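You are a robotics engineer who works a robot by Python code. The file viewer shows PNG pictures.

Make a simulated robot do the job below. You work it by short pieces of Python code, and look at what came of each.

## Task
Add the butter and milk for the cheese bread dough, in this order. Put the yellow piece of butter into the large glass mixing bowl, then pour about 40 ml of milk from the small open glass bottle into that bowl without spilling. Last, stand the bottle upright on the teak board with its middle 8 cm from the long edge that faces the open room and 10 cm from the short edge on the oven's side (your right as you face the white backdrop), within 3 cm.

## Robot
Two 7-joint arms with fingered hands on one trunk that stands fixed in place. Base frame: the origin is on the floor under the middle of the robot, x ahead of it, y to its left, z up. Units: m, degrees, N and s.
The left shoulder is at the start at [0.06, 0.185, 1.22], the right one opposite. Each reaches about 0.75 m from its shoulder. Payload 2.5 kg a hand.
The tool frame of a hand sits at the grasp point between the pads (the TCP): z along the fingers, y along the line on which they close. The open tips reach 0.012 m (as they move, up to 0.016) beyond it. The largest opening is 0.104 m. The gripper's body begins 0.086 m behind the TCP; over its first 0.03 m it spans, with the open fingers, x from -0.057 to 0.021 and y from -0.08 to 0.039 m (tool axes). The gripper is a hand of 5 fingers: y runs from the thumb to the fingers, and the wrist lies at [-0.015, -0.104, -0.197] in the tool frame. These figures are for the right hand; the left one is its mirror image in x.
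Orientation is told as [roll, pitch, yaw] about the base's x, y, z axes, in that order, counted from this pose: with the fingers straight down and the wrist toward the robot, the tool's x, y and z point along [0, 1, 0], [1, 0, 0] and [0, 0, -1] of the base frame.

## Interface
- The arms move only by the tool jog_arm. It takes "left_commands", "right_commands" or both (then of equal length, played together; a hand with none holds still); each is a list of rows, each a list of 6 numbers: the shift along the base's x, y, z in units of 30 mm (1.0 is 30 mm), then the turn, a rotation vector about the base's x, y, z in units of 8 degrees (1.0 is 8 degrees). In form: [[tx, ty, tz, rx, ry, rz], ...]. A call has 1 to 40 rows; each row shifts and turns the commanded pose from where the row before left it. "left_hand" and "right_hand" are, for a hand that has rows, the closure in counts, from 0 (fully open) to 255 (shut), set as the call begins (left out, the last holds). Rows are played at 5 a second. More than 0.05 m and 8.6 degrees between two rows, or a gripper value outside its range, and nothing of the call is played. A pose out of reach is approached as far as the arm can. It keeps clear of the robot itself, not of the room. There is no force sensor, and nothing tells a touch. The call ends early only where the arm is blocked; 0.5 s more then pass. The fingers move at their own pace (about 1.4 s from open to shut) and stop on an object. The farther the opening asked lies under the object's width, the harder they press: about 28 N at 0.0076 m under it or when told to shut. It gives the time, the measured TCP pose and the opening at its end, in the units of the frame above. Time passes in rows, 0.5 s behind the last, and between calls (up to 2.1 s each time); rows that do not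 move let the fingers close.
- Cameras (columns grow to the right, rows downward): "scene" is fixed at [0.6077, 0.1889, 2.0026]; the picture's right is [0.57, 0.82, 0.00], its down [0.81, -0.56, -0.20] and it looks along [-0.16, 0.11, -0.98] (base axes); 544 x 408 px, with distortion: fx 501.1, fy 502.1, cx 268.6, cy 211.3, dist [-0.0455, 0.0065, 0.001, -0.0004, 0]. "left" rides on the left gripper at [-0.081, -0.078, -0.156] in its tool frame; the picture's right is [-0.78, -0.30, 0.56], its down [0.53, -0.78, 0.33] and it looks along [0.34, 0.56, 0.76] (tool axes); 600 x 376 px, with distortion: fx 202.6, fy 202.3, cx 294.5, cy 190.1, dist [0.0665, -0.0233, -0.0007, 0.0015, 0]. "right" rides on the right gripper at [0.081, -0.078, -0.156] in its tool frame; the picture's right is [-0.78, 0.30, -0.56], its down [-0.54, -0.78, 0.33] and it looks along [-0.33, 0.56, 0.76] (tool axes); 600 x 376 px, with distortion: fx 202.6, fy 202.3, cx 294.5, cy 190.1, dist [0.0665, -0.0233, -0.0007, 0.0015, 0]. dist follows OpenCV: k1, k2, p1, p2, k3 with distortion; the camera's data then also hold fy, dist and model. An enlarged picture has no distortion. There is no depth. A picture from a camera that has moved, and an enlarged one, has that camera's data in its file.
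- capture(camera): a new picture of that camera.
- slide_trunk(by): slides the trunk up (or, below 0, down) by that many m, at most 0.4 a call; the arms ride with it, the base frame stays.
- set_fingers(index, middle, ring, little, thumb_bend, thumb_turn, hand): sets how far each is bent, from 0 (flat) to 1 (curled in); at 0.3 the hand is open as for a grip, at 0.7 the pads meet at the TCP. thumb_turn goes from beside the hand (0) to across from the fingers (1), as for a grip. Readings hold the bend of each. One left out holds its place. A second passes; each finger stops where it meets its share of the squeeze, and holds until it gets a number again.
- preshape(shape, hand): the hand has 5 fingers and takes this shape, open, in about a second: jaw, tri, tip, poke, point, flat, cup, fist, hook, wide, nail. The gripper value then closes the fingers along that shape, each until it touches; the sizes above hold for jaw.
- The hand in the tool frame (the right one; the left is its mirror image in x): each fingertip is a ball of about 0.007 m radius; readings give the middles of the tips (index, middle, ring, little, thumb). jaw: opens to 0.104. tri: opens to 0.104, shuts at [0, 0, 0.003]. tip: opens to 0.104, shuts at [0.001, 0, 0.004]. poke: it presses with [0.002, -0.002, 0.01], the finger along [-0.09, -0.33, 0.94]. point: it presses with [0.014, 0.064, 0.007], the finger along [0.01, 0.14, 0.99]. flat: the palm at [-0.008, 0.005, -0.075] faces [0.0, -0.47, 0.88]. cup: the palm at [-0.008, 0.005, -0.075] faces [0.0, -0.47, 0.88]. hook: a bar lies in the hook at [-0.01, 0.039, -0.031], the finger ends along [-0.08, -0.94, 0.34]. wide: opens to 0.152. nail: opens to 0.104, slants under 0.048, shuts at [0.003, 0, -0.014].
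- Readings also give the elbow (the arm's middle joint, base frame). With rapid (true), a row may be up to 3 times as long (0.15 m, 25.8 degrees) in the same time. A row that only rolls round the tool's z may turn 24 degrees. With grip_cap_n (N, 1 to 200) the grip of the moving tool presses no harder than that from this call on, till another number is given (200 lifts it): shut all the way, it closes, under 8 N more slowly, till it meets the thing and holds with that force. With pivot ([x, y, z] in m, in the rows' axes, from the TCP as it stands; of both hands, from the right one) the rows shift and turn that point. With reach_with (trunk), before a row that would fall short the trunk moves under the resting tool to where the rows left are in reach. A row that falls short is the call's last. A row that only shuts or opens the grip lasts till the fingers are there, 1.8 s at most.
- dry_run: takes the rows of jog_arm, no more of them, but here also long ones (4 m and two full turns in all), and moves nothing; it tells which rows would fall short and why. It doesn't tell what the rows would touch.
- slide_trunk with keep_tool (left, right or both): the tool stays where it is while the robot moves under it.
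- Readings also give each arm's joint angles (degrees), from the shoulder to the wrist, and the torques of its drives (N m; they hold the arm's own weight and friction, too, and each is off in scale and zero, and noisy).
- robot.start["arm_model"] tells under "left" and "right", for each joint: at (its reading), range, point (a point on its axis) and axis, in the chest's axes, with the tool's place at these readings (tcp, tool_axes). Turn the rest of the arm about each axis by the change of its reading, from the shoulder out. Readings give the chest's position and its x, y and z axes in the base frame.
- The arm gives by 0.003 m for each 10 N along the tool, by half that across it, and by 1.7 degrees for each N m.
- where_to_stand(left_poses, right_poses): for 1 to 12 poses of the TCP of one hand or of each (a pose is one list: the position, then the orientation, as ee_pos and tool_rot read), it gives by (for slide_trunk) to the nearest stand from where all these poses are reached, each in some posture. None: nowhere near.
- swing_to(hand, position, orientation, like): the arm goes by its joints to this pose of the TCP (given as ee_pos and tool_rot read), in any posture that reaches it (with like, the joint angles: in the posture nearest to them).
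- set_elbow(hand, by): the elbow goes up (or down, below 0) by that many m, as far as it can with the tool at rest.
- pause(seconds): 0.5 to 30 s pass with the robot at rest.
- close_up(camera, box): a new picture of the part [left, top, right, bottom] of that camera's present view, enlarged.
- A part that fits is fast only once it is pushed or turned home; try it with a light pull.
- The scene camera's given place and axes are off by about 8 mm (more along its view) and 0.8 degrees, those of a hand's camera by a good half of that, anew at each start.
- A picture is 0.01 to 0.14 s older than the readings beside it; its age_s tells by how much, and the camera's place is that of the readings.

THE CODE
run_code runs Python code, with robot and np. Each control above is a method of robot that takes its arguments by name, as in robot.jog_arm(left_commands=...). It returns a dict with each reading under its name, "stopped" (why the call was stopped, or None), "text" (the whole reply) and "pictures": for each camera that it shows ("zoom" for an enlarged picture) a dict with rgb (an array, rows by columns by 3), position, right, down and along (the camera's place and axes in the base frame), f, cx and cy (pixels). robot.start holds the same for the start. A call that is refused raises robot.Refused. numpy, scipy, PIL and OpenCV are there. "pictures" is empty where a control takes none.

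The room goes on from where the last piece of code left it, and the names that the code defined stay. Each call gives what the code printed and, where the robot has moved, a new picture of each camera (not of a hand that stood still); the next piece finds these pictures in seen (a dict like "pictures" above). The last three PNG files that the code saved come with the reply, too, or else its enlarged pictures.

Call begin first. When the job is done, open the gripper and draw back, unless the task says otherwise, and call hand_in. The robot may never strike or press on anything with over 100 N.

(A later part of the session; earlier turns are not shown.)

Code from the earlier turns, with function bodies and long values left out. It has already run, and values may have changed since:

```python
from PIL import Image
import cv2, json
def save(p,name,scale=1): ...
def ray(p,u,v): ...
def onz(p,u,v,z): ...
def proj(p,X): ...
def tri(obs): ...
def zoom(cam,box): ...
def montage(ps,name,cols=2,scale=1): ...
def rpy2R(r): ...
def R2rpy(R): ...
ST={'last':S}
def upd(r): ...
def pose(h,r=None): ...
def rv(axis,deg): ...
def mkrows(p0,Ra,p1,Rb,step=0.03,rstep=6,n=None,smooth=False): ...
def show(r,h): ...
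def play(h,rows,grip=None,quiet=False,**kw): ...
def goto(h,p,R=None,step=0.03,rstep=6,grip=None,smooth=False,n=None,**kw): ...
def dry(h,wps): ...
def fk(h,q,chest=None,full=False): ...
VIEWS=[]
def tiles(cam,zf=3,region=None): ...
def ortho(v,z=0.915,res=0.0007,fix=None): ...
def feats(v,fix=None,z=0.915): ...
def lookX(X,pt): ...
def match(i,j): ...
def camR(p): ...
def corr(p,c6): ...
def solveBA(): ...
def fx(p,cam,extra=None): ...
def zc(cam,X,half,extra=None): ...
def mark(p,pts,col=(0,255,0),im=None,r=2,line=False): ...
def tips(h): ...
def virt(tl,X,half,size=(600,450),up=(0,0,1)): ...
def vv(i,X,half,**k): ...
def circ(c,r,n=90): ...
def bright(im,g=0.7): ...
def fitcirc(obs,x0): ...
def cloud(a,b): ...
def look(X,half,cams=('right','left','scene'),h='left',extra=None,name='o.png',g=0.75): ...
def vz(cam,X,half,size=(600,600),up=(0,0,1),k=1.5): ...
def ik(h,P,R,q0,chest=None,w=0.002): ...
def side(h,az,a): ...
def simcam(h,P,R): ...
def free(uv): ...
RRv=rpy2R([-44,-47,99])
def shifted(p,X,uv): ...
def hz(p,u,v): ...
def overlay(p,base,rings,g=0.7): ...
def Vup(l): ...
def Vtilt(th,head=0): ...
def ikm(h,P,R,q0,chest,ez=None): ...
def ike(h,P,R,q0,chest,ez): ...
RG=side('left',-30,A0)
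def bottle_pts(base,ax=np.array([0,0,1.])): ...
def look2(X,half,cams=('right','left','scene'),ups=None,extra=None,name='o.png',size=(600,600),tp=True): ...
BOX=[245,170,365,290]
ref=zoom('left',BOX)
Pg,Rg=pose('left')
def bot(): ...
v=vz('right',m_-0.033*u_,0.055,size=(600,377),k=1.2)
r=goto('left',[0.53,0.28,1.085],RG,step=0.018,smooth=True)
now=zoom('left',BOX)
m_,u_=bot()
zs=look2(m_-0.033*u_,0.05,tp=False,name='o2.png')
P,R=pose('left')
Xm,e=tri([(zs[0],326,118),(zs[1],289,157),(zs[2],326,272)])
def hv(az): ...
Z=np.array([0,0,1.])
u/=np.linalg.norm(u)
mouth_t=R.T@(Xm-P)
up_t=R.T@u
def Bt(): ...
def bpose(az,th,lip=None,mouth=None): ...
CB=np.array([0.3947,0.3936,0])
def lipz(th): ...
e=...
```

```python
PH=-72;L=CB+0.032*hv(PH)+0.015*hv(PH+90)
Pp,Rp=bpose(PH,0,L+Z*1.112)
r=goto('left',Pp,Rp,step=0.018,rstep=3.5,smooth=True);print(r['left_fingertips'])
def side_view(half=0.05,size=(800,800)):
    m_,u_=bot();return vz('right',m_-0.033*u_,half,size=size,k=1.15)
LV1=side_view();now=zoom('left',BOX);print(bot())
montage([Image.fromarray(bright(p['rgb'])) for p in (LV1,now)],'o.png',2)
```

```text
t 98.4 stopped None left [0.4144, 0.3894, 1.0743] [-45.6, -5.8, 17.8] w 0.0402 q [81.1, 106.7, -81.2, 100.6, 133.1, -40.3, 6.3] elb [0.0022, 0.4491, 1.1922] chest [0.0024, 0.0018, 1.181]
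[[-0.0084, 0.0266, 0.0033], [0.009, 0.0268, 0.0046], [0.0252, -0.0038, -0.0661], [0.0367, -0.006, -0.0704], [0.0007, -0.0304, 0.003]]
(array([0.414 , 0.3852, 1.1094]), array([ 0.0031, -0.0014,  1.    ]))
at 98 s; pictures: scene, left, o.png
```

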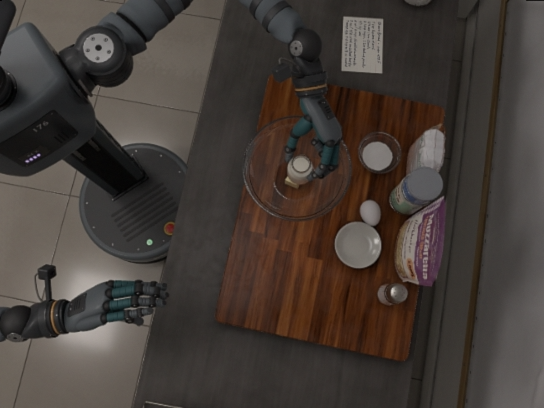

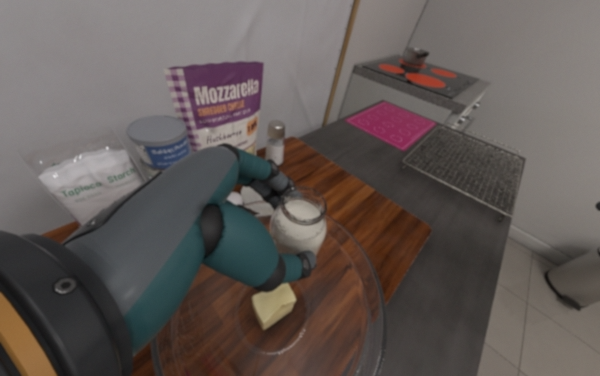

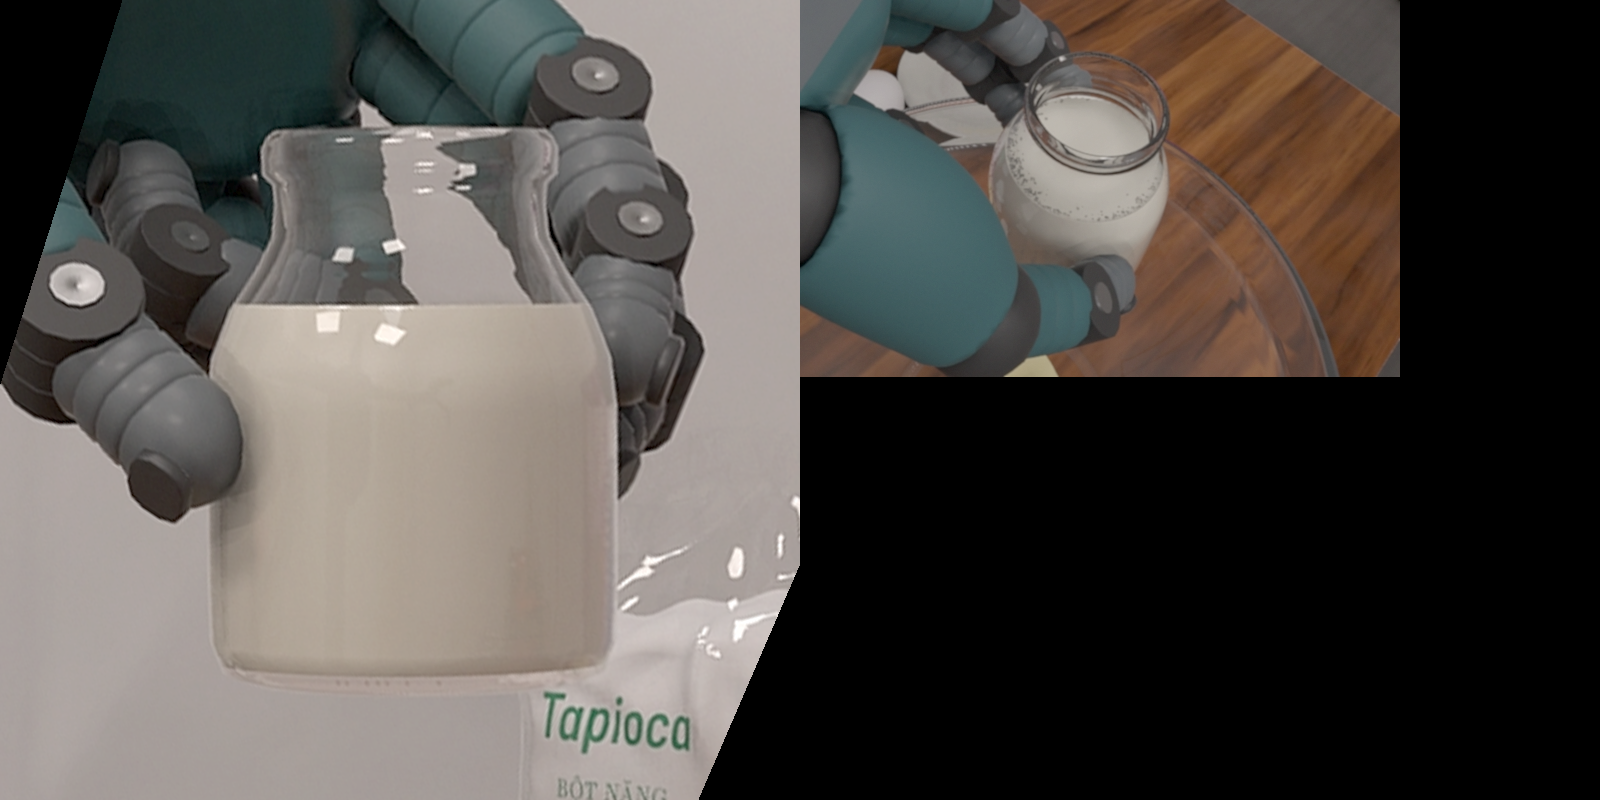

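```python
def lipz(th): return float(np.interp(th,[0,10,20,40,55,70,80],[1.112,1.088,1.066,1.034,1.017,1.003,0.997]))
def tilt_rows(ths):
    ps=[bpose(PH,t,L+Z*lipz(t)) for t in ths];rows=[]
    for (p0,Ra),(p1,Rb) in zip(ps[:-1],ps[1:]): rows+=mkrows(p0,Ra,p1,Rb,n=1)
    return rows
def ramp(a,b,n):
    t=np.linspace(0,1,n+1);return a+(b-a)*(3*t**2-2*t**3)
def report():
    m_,u_=bot();th=np.degrees(np.arccos(u_[2]));x=np.cross(hv(PH+90),u_)
    print('tilt',round(th,1),'side lean',round(np.degrees(np.arcsin(u_@hv(PH+90))),1),'lip',m_+0.017*x,ST['last']['left_fingertips'])
rows=tilt_rows(ramp(0,38,22))
print(robot.dry_run(left_commands=[[float(x) for x in r_] for r_ in tilt_rows(np.linspace(0,82,30))])['text'][:200])
r=play('left',rows);report()
def pour_look():
    v=vz('right',[0.405,0.385,0.98],0.12,size=(800,700),k=1.0);l=zoom('left',[225,130,485,345]);n=zoom('left',BOX)
    M=Image.new('RGB',(1400,760));M.paste(Image.fromarray(bright(v['rgb'])),(0,0));M.paste(Image.fromarray(bright(l['rgb'])),(800,0));M.paste(Image.fromarray(bright(n['rgb'])),(800,380));M.save('o.png')
    return v,l,n
pv=pour_look()
```

```text
every row is in reach
left fingertips at the last pose, as now bent (base frame): [[0.438, 0.405, 1.003], [0.435, 0.419, 1.014], [0.41, 0.384, 1.079], [0.406, 0.391, 1.089], [0.381, 0.4, 1.008]]
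t 103.0 stopped None left [0.4102, 0.4042, 1.0218] [-7.7, -4.7, 14.4] w 0.04 q [67.8, 102.0, -65.8, 114.6, 78.8, -50.7, 36.0] elb [0.0305, 0.4513, 1.2037] chest [0.0026, 0.0016, 1.181]
tilt 37.9 side lean 0.0 lip [0.4203 0.3676 1.0367] [[-0.0084, 0.0266, 0.0033], [0.009, 0.0268, 0.0046], [0.0252, -0.0038, -0.0661], [0.0367, -0.006, -0.0704], [-0.0004, -0.0307, 0.0033]]
at 104 s; pictures: scene, left, o.png
```

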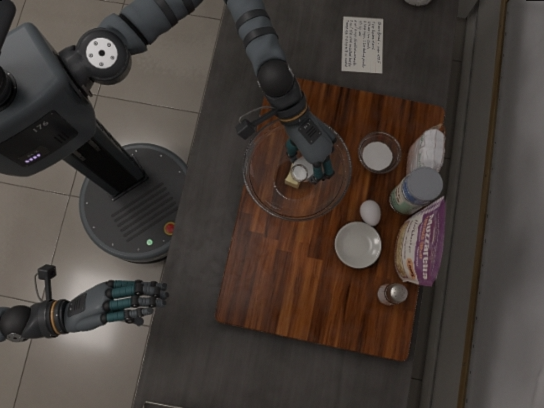

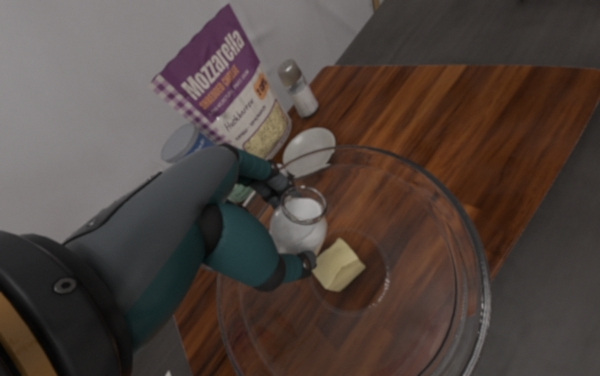

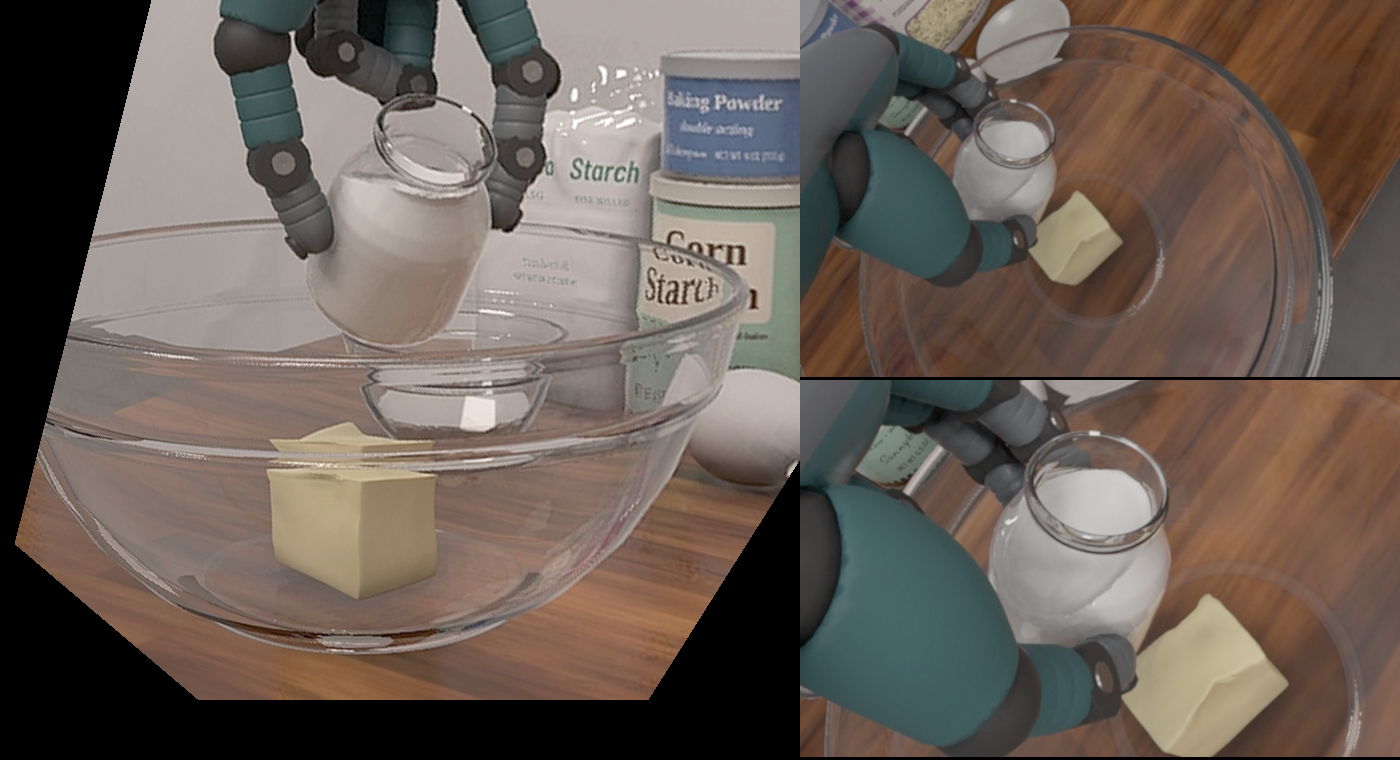

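```python
ths=np.r_[38,39,41,43,44.5,np.arange(45.5,60.01,1.0),60]
r=play('left',tilt_rows(ths));report()
pv=pour_look()
```

```text
t 108.6 stopped None left [0.4105, 0.4064, 1.0121] [14.4, -2.9, 12.9] w 0.04 q [65.9, 91.8, -61.4, 121.4, 55.5, -73.1, 42.9] elb [0.0727, 0.455, 1.1868] chest [0.0028, 0.0014, 1.181]
tilt 60.0 side lean 0.1 lip [0.4215 0.3671 1.0116] [[-0.0084, 0.0266, 0.0033], [0.009, 0.0268, 0.0046], [0.0252, -0.0038, -0.0661], [0.0367, -0.006, -0.0704], [-0.0014, -0.0316, 0.0029]]
at 109 s; pictures: scene, left, o.png
```

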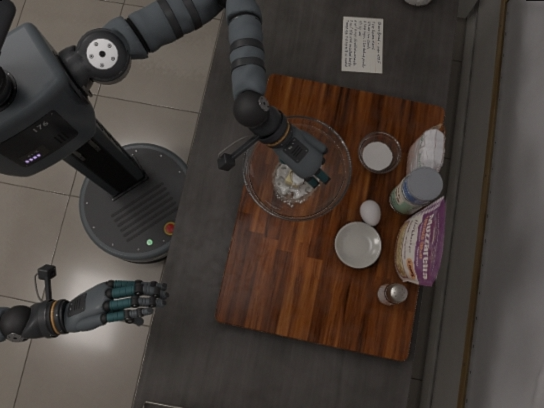

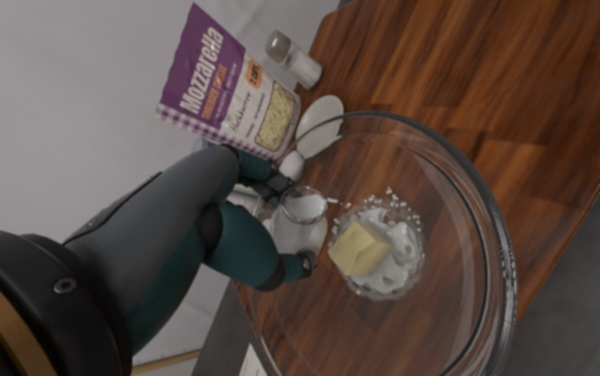

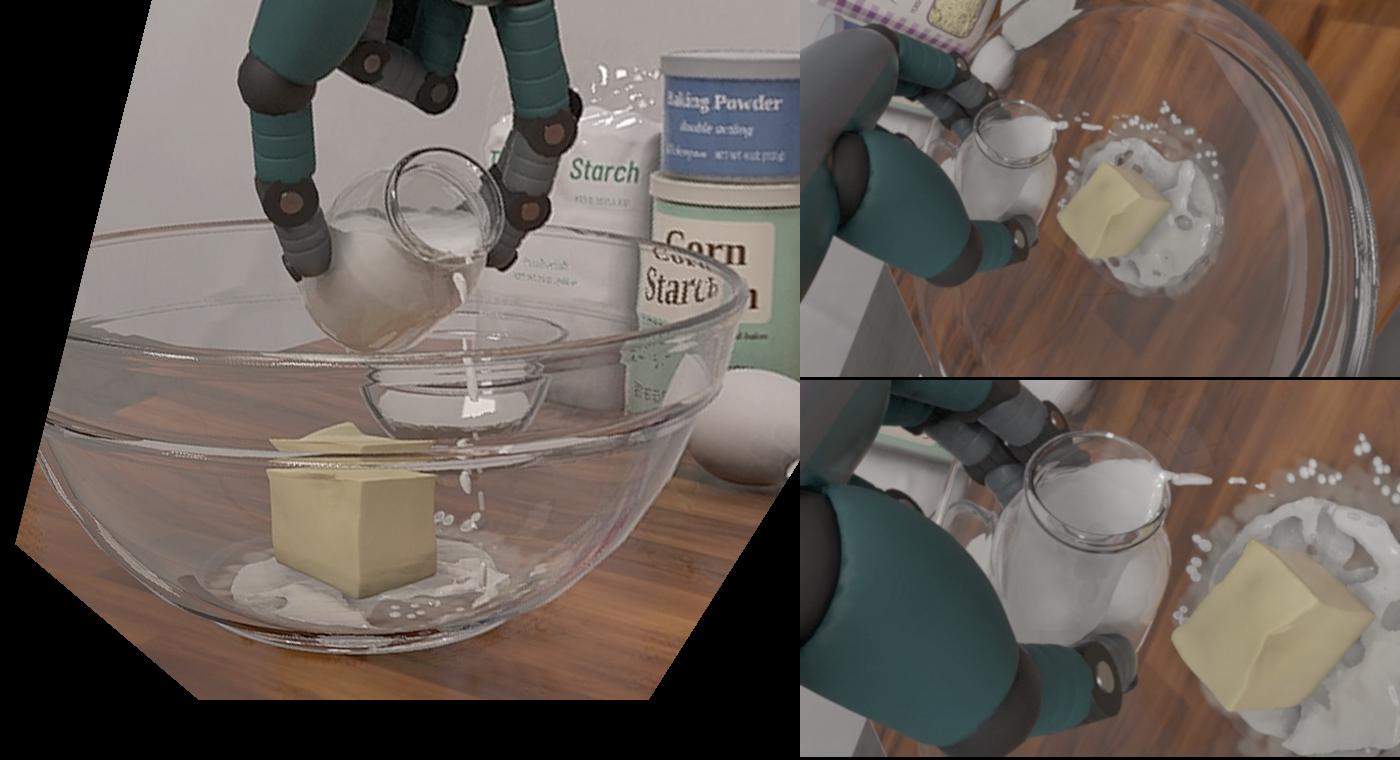

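```python
ths=np.r_[np.arange(60,70.01,1.0),[70]*8]
r=play('left',tilt_rows(ths));report()
pv=pour_look();Image.open('o.png').save('o1.png')
r=play('left',tilt_rows(np.r_[ramp(70,40,10),ramp(40,0,18)[1:]]));report()
r=upd(robot.pause(seconds=1.5))
m_,u_=bot()
r=goto('left',pose('left')[0]+[0,0,0.018],step=0.008,smooth=True)
r=upd(robot.pause(seconds=1.5))
LV2=side_view();now=zoom('left',BOX);print(bot())
montage([Image.fromarray(bright(p['rgb'])) for p in (LV2,now)],'o.png',2)
```

```text
t 115.1 stopped None left [0.4089, 0.4055, 1.0095] [24.2, -1.7, 12.5] w 0.04 q [65.5, 85.8, -61.5, 123.4, 47.0, -84.2, 42.5] elb [0.0964, 0.4547, 1.175] chest [0.0029, 0.0013, 1.181]
tilt 69.9 side lean 0.2 lip [0.4198 0.3669 1.0021] [[-0.0084, 0.0266, 0.0033], [0.009, 0.0268, 0.0046], [0.0252, -0.0038, -0.0661], [0.0367, -0.006, -0.0704], [-0.0014, -0.0316, 0.0029]]
t 123.0 stopped None left [0.4145, 0.3875, 1.0767] [-45.4, -5.8, 17.9] w 0.04 q [77.7, 106.7, -77.8, 100.8, 133.8, -40.1, 6.5] elb [0.0029, 0.4466, 1.1941] chest [0.003, 0.0017, 1.1781]
tilt 0.4 side lean 0.1 lip [0.4194 0.367  1.1117] [[-0.0084, 0.0266, 0.0033], [0.009, 0.0268, 0.0046], [0.0252, -0.0038, -0.0661], [0.0367, -0.006, -0.0704], [-0.0014, -0.0316, 0.0029]]
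t 125.6 stopped None left [0.4166, 0.3891, 1.0952] [-45.9, -5.9, 17.9] w 0.04 q [77.7, 106.8, -74.4, 100.5, 132.6, -42.7, 9.5] elb [0.0039, 0.4491, 1.1964] chest [0.003, 0.0016, 1.1781]
(array([0.4162, 0.3849, 1.13  ]), array([-0.0018,  0.0025,  1.    ]))
at 127 s; pictures: scene, left, o1.png, o.png
```

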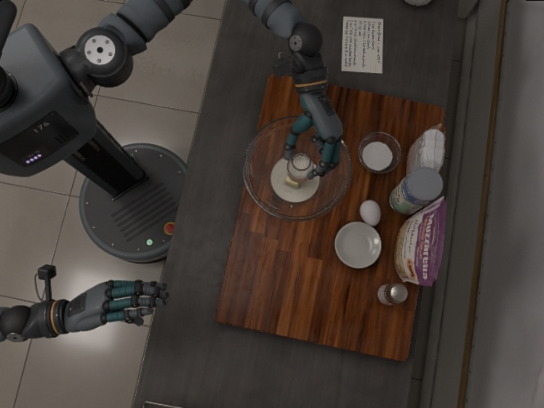

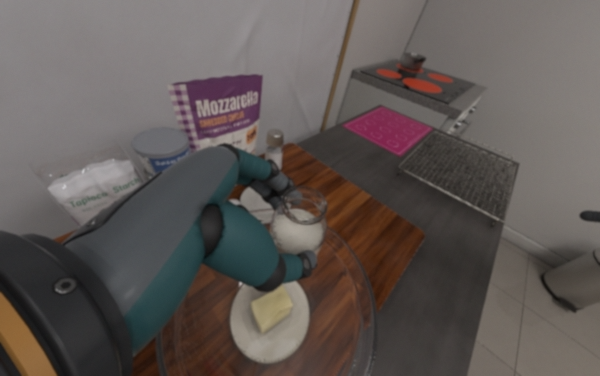

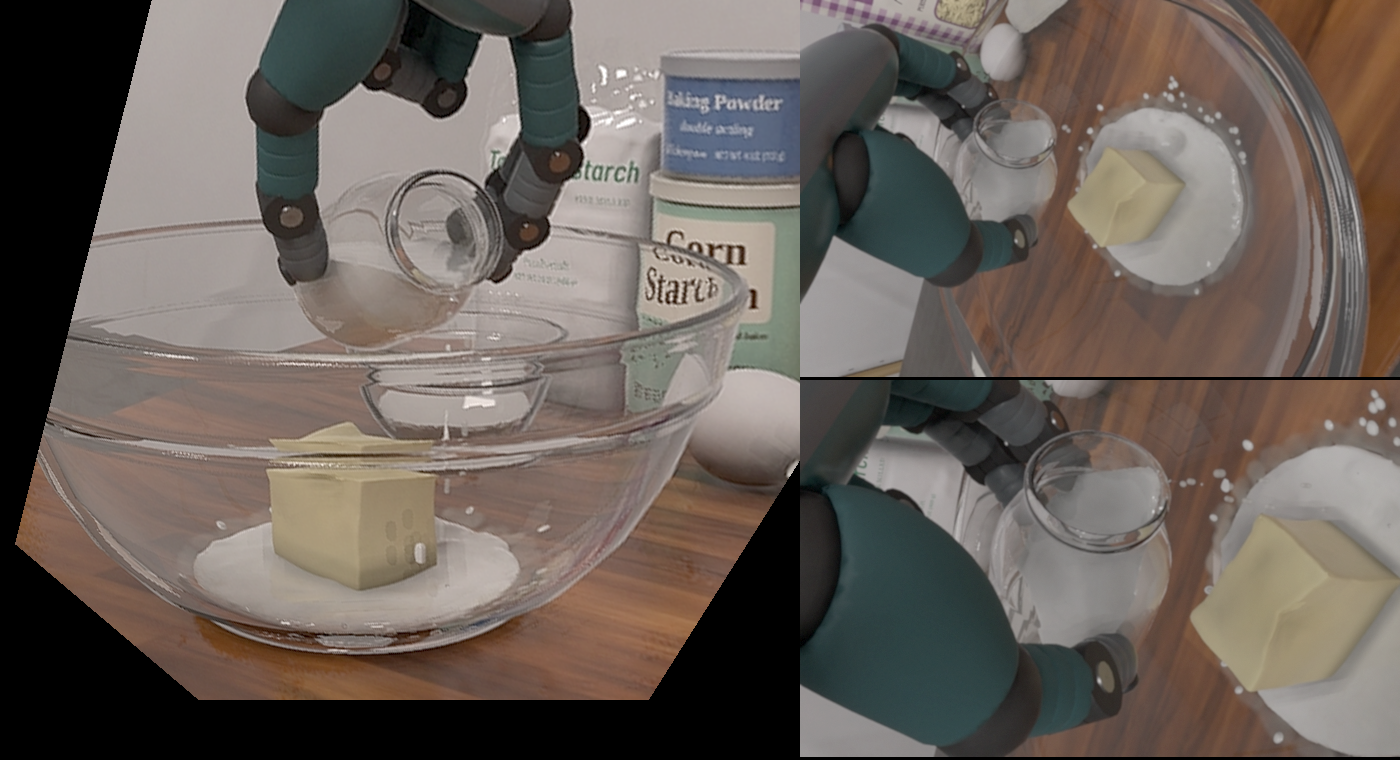

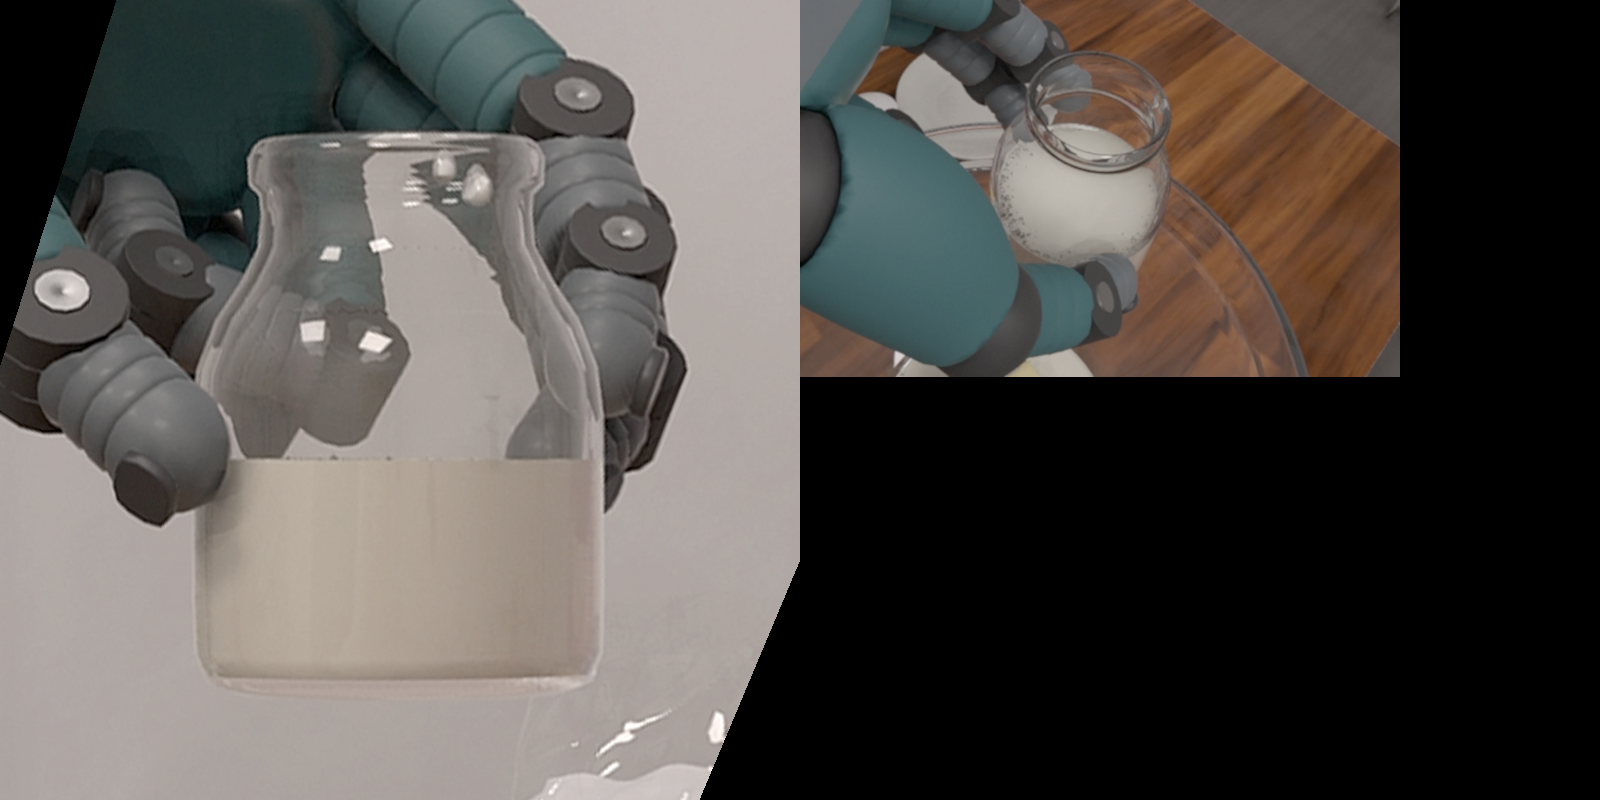

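```python
from scipy.optimize import brentq
V0=Vup(45.6);V1=Vup(27.7);print('poured',V0-V1)
head=brentq(lambda h:Vtilt(69.95,h)-V1,0,6);thf=brentq(lambda t:V0-Vtilt(t,head)-40,65,85);print(head,thf)
Pp,Rp=bpose(PH,0,L+Z*lipz(0))
r=goto('left',Pp,Rp,step=0.008,smooth=True)
r=play('left',tilt_rows(ramp(0,62,28)));report()
m_,u_=bot();off=np.degrees(np.arccos(u_[2]))-62;print('off',off)
ths=np.r_[np.linspace(62,thf-np.clip(off,-0.5,0.5)*0.5,15)];ths=np.r_[ths,[ths[-1]]*8]
r=play('left',tilt_rows(ths));report()
pv=pour_look();Image.open('o.png').save('o1.png')
r=play('left',tilt_rows(np.r_[ramp(ths[-1],45,10),ramp(45,0,19)[1:]]));report()
r=goto('left',pose('left')[0]+[0,0,0.024],step=0.008,smooth=True)
r=upd(robot.pause(seconds=3))
LV3=side_view();now=zoom('left',BOX);print(bot())
montage([Image.fromarray(bright(p['rgb'])) for p in (LV3,now)],'o.png',2)
```

```text
poured 29.353873524778187
2.1879344228551085 76.3373605210654
t 128.2 stopped None left [0.4119, 0.3864, 1.0735] [-45.5, -5.6, 17.8] w 0.04 q [77.5, 107.4, -78.2, 101.4, 134.3, -39.8, 6.0] elb [0.0015, 0.4479, 1.1972] chest [0.003, 0.0016, 1.1781]
t 133.9 stopped None left [0.4073, 0.4058, 1.0116] [16.3, -2.8, 12.9] w 0.0398 q [60.5, 91.2, -55.2, 122.4, 54.4, -75.7, 42.9] elb [0.0745, 0.4559, 1.1838] chest [0.0034, 0.0012, 1.1781]
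tilt 61.9 side lean 0.1 lip [0.4184 0.3665 1.0098] [[-0.0084, 0.0266, 0.0033], [0.009, 0.0268, 0.0046], [0.0252, -0.0038, -0.0661], [0.0367, -0.006, -0.0704], [-0.0013, -0.0302, 0.0032]]
off -0.09789540630776372
t 138.5 stopped None left [0.4086, 0.4046, 1.0117] [30.8, -1.4, 12.4] w 0.0398 q [60.7, 80.9, -56.3, 124.7, 41.0, -93.1, 40.4] elb [0.1154, 0.4487, 1.1568] chest [0.0035, 0.0013, 1.1768]
tilt 76.5 side lean 0.2 lip [0.4191 0.367  0.9997] [[-0.0084, 0.0266, 0.0033], [0.009, 0.0268, 0.0046], [0.0252, -0.0038, -0.0661], [0.0367, -0.006, -0.0704], [-0.0013, -0.0302, 0.0032]]
t 145.4 stopped None left [0.4126, 0.3866, 1.0767] [-45.5, -5.7, 17.9] w 0.0398 q [73.5, 107.6, -75.0, 101.3, 136.2, -39.2, 5.1] elb [0.0001, 0.4446, 1.201] chest [0.002, 0.0026, 1.1772]
tilt 0.3 side lean 0.2 lip [0.4176 0.3662 1.1117] [[-0.0084, 0.0266, 0.0033], [0.009, 0.0268, 0.0046], [0.0252, -0.0038, -0.0661], [0.0367, -0.006, -0.0704], [-0.0013, -0.0302, 0.0032]]
t 146.6 stopped None left [0.412, 0.3872, 1.0992] [-45.4, -5.7, 17.9] w 0.0398 q [73.2, 107.8, -69.9, 101.0, 133.8, -42.9, 9.6] elb [-0.0013, 0.4459, 1.2045] chest [0.002, 0.0026, 1.1772]
(array([0.4119, 0.3828, 1.1342]), array([ 0.0058, -0.0041,  1.    ]))
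at 150 s; pictures: scene, left, o1.png, o.png
```

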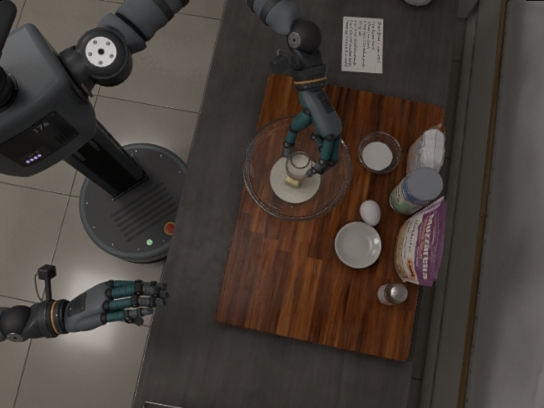

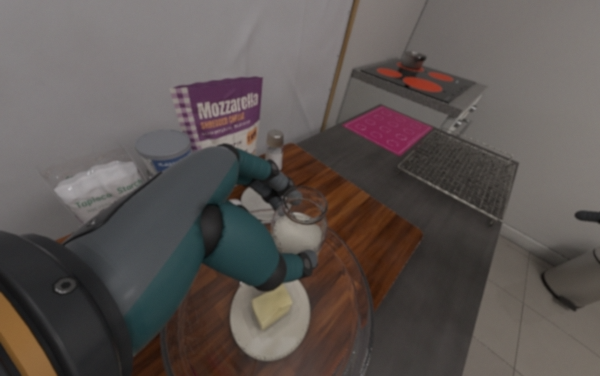

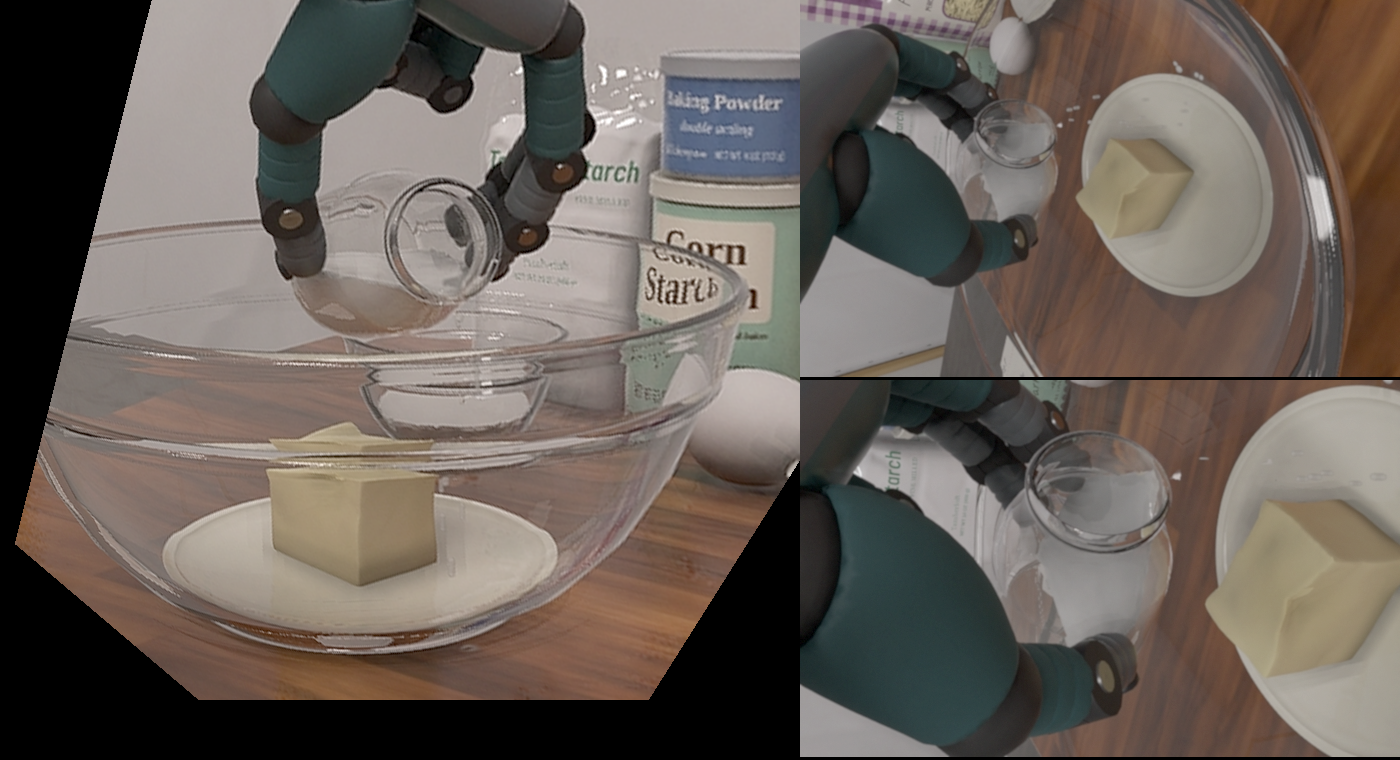

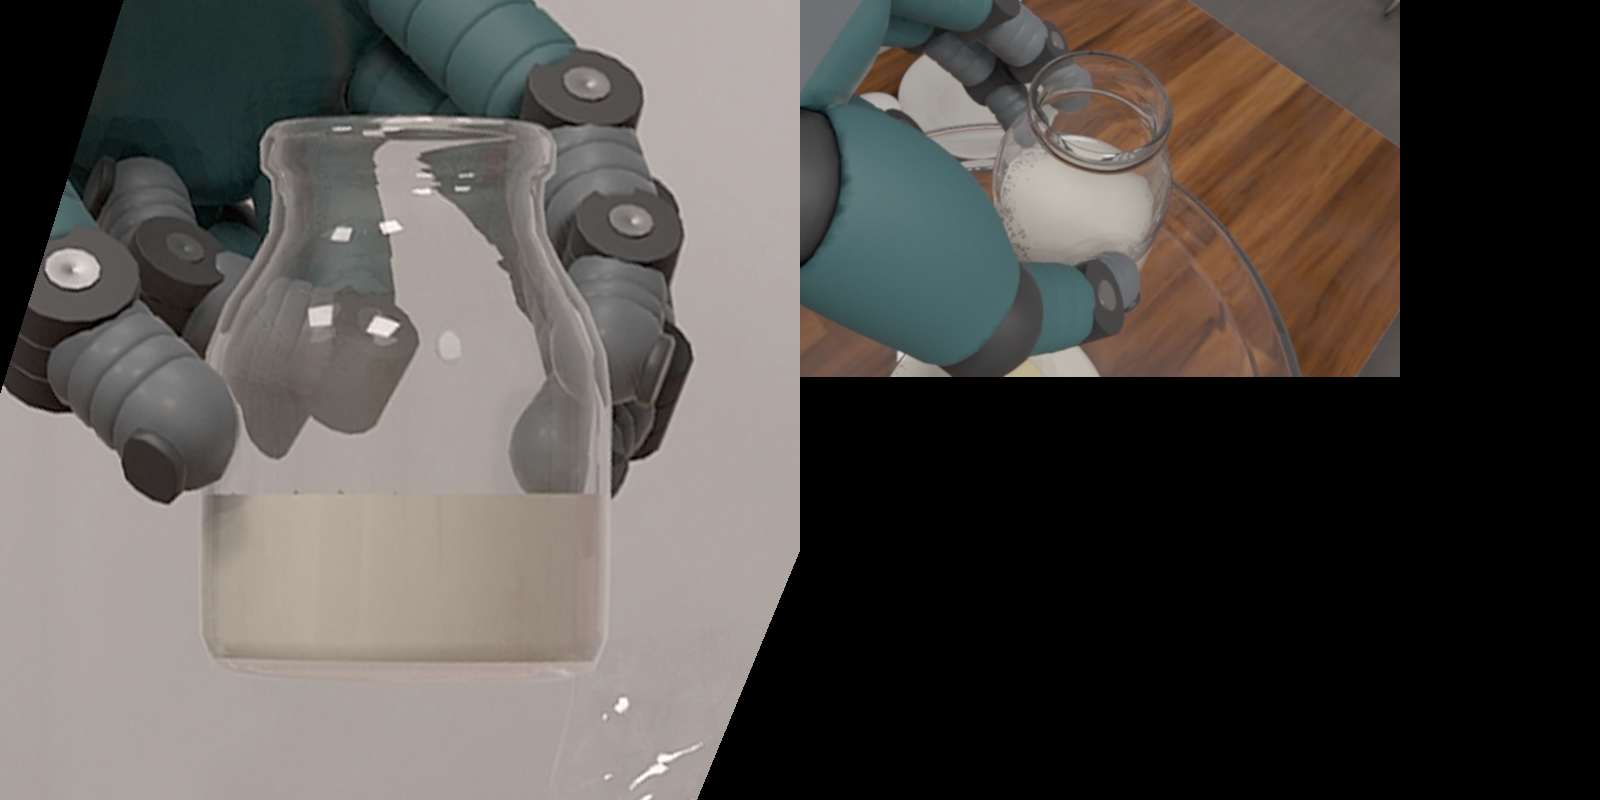

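```python
print('poured',V0-Vup(22.1))
r=upd(robot.pause(seconds=4))
ZT=0.904
v0=VIEWS[0]
im,X=ortho(v0,z=ZT,fix=lambda t,v:fx(t,'scene'))
red=im[...,0].astype(float)-im[...,2]
red=cv2.GaussianBlur(red,(0,0),1)
# front edge (bottom of picture) and right edge
fe=[];re_=[]
for c in range(560,860,10):
    col=red[:,c];k=np.where(col[550:]>12)[0].max()+550;fe.append(X[k,c,:2])
for rw in list(range(120,220,10))+list(range(380,620,10)):
    row=red[rw];k=np.where(row[800:]>12)[0].max()+800;re_.append(X[rw,k,:2])
def fitline(P):
    P=np.array(P);c=P.mean(0);d=np.linalg.svd(P-c)[2][0];n=np.array([-d[1],d[0]]);
    if n@(np.array([0.5,0.43])-c)<0:n=-n
    return c,n,np.abs((P-c)@n).max()
c1,n1,e1_=fitline(fe);c2,n2,e2_=fitline(re_);print(c1,n1,e1_,c2,n2,e2_)
TG=np.linalg.solve(np.array([n1,n2]),[c1@n1+0.08,c2@n2+0.10]);CN=np.linalg.solve(np.array([n1,n2]),[c1@n1,c2@n2]);print(TG,CN)
s=vz('scene',[*((TG+CN)/2),ZT],0.14,k=1)
im=mark(s,circ([*TG,ZT],0.025),im=bright(s['rgb']),line=True)
im=mark(s,[[*(CN+n2*0.3),ZT],[*CN,ZT],[*(CN+n1*0.3),ZT]],col=(0,160,255),im=im,line=True)
montage([Image.fromarray(im),Image.fromarray(bright(side_view(size=(600,600))['rgb']))],'o.png',2)
Pt,Rt=bpose(-40,0,mouth=np.array([*TG,ZT+0.0668]));print(Pt,R2rpy(Rt))
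print(dry('left',[(Pt+[0,0,0.15],Rt),(Pt,Rt)]))
for az in (-30,-45,-60):
    Pt,Rt=bpose(az,0,mouth=np.array([*TG,ZT+0.0668]))
    q,e=ike('left',Pt,Rt,np.array([64,54,-79,112,20,-77,139.]),ST['last']['chest position'],1.11);print(az,q.round(),fk('left',q,full=True)[2][[3,4,5]].round(3).ravel())
```

```text
poured 39.069562965269974
[0.4568 0.1673] [0.7206 0.6933] 0.00040933759269950684 [0.6878 0.1972] [-0.6928  0.7211] 0.0003922475333368721
[0.5411 0.195 ] [0.5528 0.0675]
[0.5393 0.1987 0.9357] [-45.7306  -5.943   50.    ]
every row is in reach
left fingertips at the last pose, as now bent (base frame): [[0.564, 0.213, 0.944], [0.556, 0.222, 0.931], [0.486, 0.235, 0.965], [0.477, 0.241, 0.959], [0.523, 0.174, 0.933]]
-30 [ 68.  53. -92. 115.   8. -79. 152.] [0.225 0.389 1.11  0.276 0.326 1.086 0.349 0.173 1.051]
-45 [ 62.  62. -84. 114.   7. -57. 140.] [0.189 0.414 1.11  0.25  0.361 1.087 0.35  0.223 1.051]
-60 [ 56.  66. -75. 108.  18. -34. 120.] [0.167 0.425 1.11  0.238 0.386 1.087 0.364 0.272 1.051]
at 154 s; pictures: scene, o.png
```

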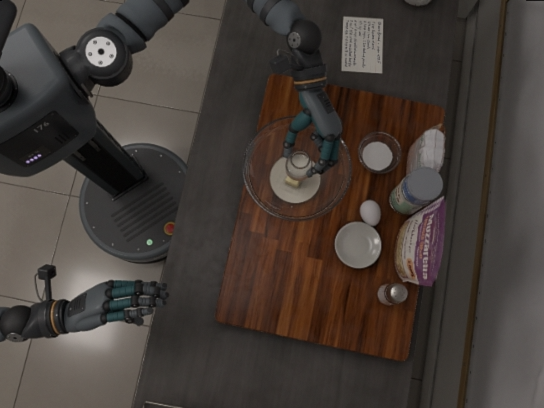

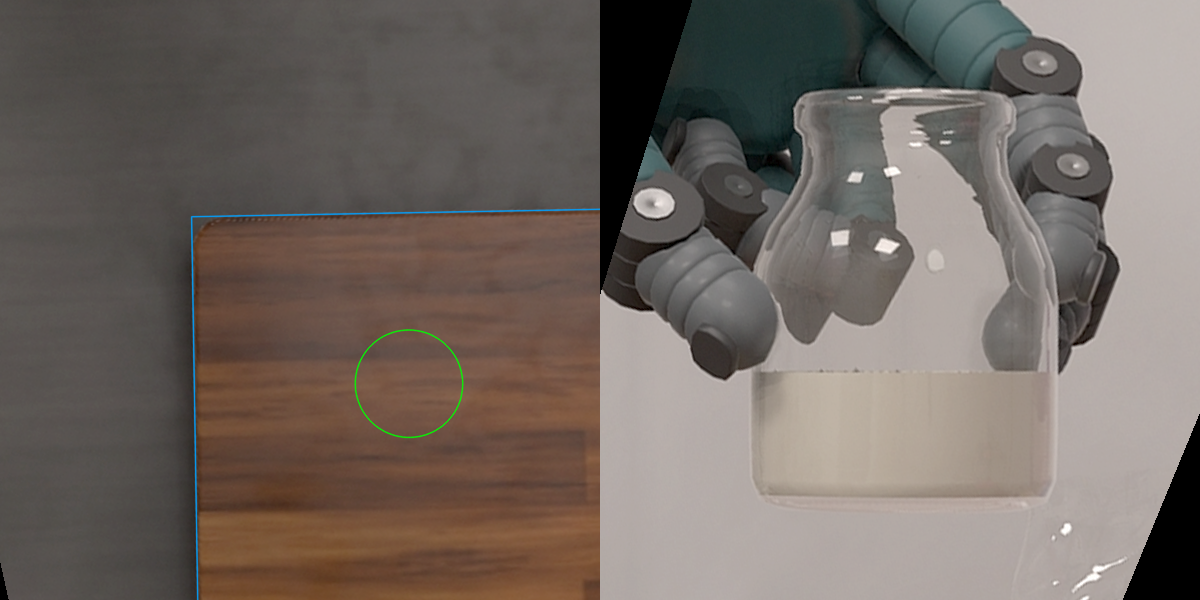

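```python
RIM=np.vstack([circ([0.3947,0.3936,1.004],0.115,120),circ([0.3947,0.3936,0.98],0.109,120),circ([0.3947,0.3936,0.95],0.095,120)])
def segd(a,b,P):
    t=np.clip((P-a)@(b-a)/((b-a)@(b-a)),0,1);return np.linalg.norm(P-a-t[:,None]*(b-a),axis=1).min()
def boxd(Pt,Rt,lo,hi):
    Q=(RIM-Pt)@Rt;return np.linalg.norm(np.maximum(0,np.maximum(np.array(lo)-Q,Q-np.array(hi))),axis=1).min()
for az in (-40,-30,-22,-15,-8):
    Pt,Rt=bpose(az,0,mouth=np.array([*TG,ZT+0.0668]))
    for ez in (1.06,1.12,1.18):
        q,e=ike('left',Pt,Rt,np.array([64,54,-79,112,20,-77,139.]),ST['last']['chest position'],ez);pts=fk('left',q,full=True)[2]
        print(az,ez,q.round(),'forearm axis',round(segd(pts[4],pts[5],RIM),3),'hand box',round(boxd(Pt,Rt,[-0.024,-0.08,-0.129],[0.058,0.04,-0.03]),3),simcam('left',Pt,Rt)['position'].round(2))
PR2=np.array([0.52,-0.12,1.10]);RR2=rv([0,0,1],-6)@RRv
print(dry('right',[(PR2,RR2)]))
c=simcam('right',PR2,RR2);print(c['position'],proj(c,[[*TG,ZT],[0.45,0.3,1.0]]))
```

```text
-40 1.06 [ 42.  56. -60. 115.   5. -66. 130.] forearm axis 0.059 hand box 0.003 [0.44 0.16 1.09]
-40 1.12 [ 69.  59. -93. 115.   7. -64. 147.] forearm axis 0.075 hand box 0.003 [0.44 0.16 1.09]
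-40 1.18 [  95.   54. -125.  115.    8.  -62.  165.] forearm axis 0.085 hand box 0.003 [0.44 0.16 1.09]
-30 1.06 [ 48.  51. -68. 115.   2. -80. 139.] forearm axis 0.06 hand box 0.005 [0.44 0.14 1.09]
-30 1.12 [ 72.  53. -97. 115.   9. -78. 155.] forearm axis 0.083 hand box 0.005 [0.44 0.14 1.09]
-30 1.18 [  94.   47. -124.  115.   14.  -75.  171.] forearm axis 0.102 hand box 0.005 [0.44 0.14 1.09]
-22 1.06 [ 53.  46. -73. 113.   2. -90. 145.] forearm axis 0.059 hand box 0.012 [0.45 0.13 1.09]
-22 1.12 [ 74.  47. -99. 113.  11. -88. 160.] forearm axis 0.088 hand box 0.012 [0.45 0.13 1.09]
-22 1.18 [  94.   42. -124.  113.   20.  -84.  176.] forearm axis 0.114 hand box 0.012 [0.45 0.13 1.09]
-15 1.06 [ 56.  41. -76. 111.   3. -99. 150.] forearm axis 0.06 hand box 0.021 [0.46 0.12 1.09]
-15 1.12 [  75.   42. -100.  111.   15.  -96.  165.] forearm axis 0.093 hand box 0.021 [0.46 0.12 1.09]
-15 1.18 [  93.   36. -123.  111.   26.  -91.  180.] forearm axis 0.124 hand box 0.021 [0.46 0.12 1.09]
-8 1.06 [  58.   37.  -78.  107.    4. -106.  154.] forearm axis 0.065 hand box 0.033 [0.47 0.11 1.09]
-8 1.12 [  76.   37. -100.  107.   19. -103.  170.] forearm axis 0.097 hand box 0.033 [0.47 0.11 1.09]
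-8 1.18 [  93.   31. -122.  107.   32.  -96.  184.] forearm axis 0.134 hand box 0.033 [0.47 0.11 1.09]
every row is in reach
right fingertips at the last pose, as now bent (base frame): [[0.515, -0.076, 1.139], [0.528, -0.082, 1.147], [0.538, -0.093, 1.157], [0.537, -0.112, 1.172], [0.523, -0.158, 1.056]]
[ 0.3585 -0.2227  1.0811] [[117.285  164.3551]
 [133.2945  75.6364]]
at 154 s; pictures: scene
```

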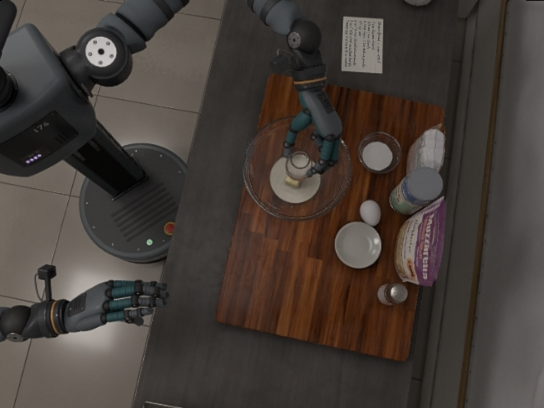

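```python
r=goto('right',PR2,RR2,smooth=True)
AZ=-20
Pt,Rt=bpose(AZ,0,mouth=np.array([*TG,ZT+0.0668]))
print(dry('left',[(Pt+[0,0,0.14],Rt),(Pt,Rt)])[:200])
r=goto('left',Pt+[0,0,0.14],Rt,step=0.02,rstep=4,smooth=True);print(r['left_fingertips'])
r=goto('left',Pt+[0,0,0.07],Rt,step=0.02,smooth=True)
```

```text
t 156.2 stopped None right [0.5194, -0.1183, 1.1013] [-43.9, -47.2, 93.3] w 0.1038 q [102.7, 66.5, -115.7, 100.5, -146.1, -32.0, -152.5] elb [0.1849, -0.4268, 1.191] chest [0.0021, 0.0005, 1.174]
every row is in reach
left fingertips at the last pose, as now bent (base frame): [[0.557, 0.219, 0.944], [0.546, 0.225, 0.931], [0.476, 0.213, 0.965], [0.465, 0.216, 0.959], [0.531, 0.169, 0.932]]
t 161.2 stopped None left [0.5402, 0.1972, 1.0766] [-45.7, -6.2, 69.7] w 0.0386 q [66.2, 43.7, -58.6, 120.3, 17.2, -107.6, 130.5] elb [0.2535, 0.3576, 1.1066] chest [0.0045, -0.0008, 1.1786]
[[-0.0091, 0.0258, 0.0038], [0.009, 0.0268, 0.0046], [0.0252, -0.0038, -0.0661], [0.0367, -0.006, -0.0704], [-0.0011, -0.0295, 0.0027]]
t 162.7 stopped None left [0.5357, 0.2007, 1.0036] [-45.7, -6.0, 70.3] w 0.0395 q [56.9, 45.4, -64.1, 119.8, 8.4, -101.3, 137.5] elb [0.2325, 0.3652, 1.0758] chest [0.0045, -0.0008, 1.1782]
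at 163 s; pictures: scene, right, left
```

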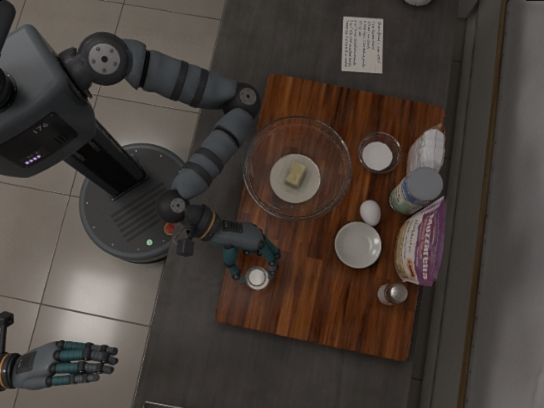

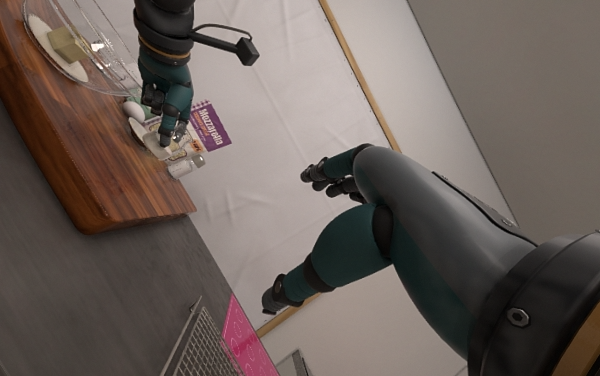

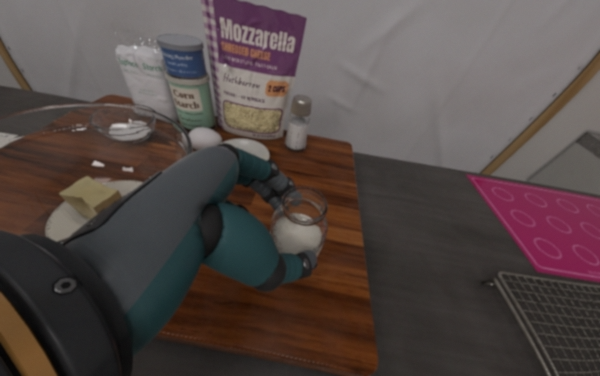

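```python
r=upd(robot.set_elbow(hand='left',by=0.08));show(r,'left')
def fore():
    pts=fk('left',ST['last']['left_joint angles'],full=True)[2];return segd(pts[4],pts[5],RIM)
print(fore())
r=goto('left',Pt+[0,0,0.04],Rt,step=0.015,smooth=True);print(fore())
if fore()>0.09:
    r=goto('left',Pt+[0,0,0.015],Rt,step=0.012,smooth=True);print(fore())
m_,u_=bot();print(m_,u_)
zs=look2(m_-0.04*u_,0.06,tp=False)
w=vz('scene',[0.42,0.27,0.98],0.2,k=1);Image.fromarray(bright(w['rgb'])).save('o2.png')
```

```text
t 164.0 stopped None left [0.5355, 0.2007, 1.004] [-45.7, -6.0, 70.3] w 0.0395 q [82.7, 48.7, -94.9, 119.8, 21.0, -96.3, 156.1] elb [0.2505, 0.3759, 1.1538] chest [0.0042, -0.0011, 1.1806]
0.13854579884549192
t 164.9 stopped None left [0.5389, 0.1961, 0.9776] [-45.5, -5.6, 69.8] w 0.0395 q [78.8, 47.5, -96.0, 117.1, 17.6, -93.9, 157.8] elb [0.2508, 0.37, 1.1412] chest [0.0044, -0.0011, 1.1805]
0.11917584047934908
t 166.1 stopped None left [0.5383, 0.1973, 0.9511] [-46.0, -6.0, 69.9] w 0.0395 q [74.9, 46.8, -96.9, 115.3, 13.0, -92.6, 159.9] elb [0.2535, 0.366, 1.1226] chest [0.004, 0.0001, 1.1766]
0.09723787351747416
[0.5411 0.1944 0.9862] [-0.0047  0.0007  1.    ]
at 166 s; pictures: scene, left, o.png, o2.png
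```

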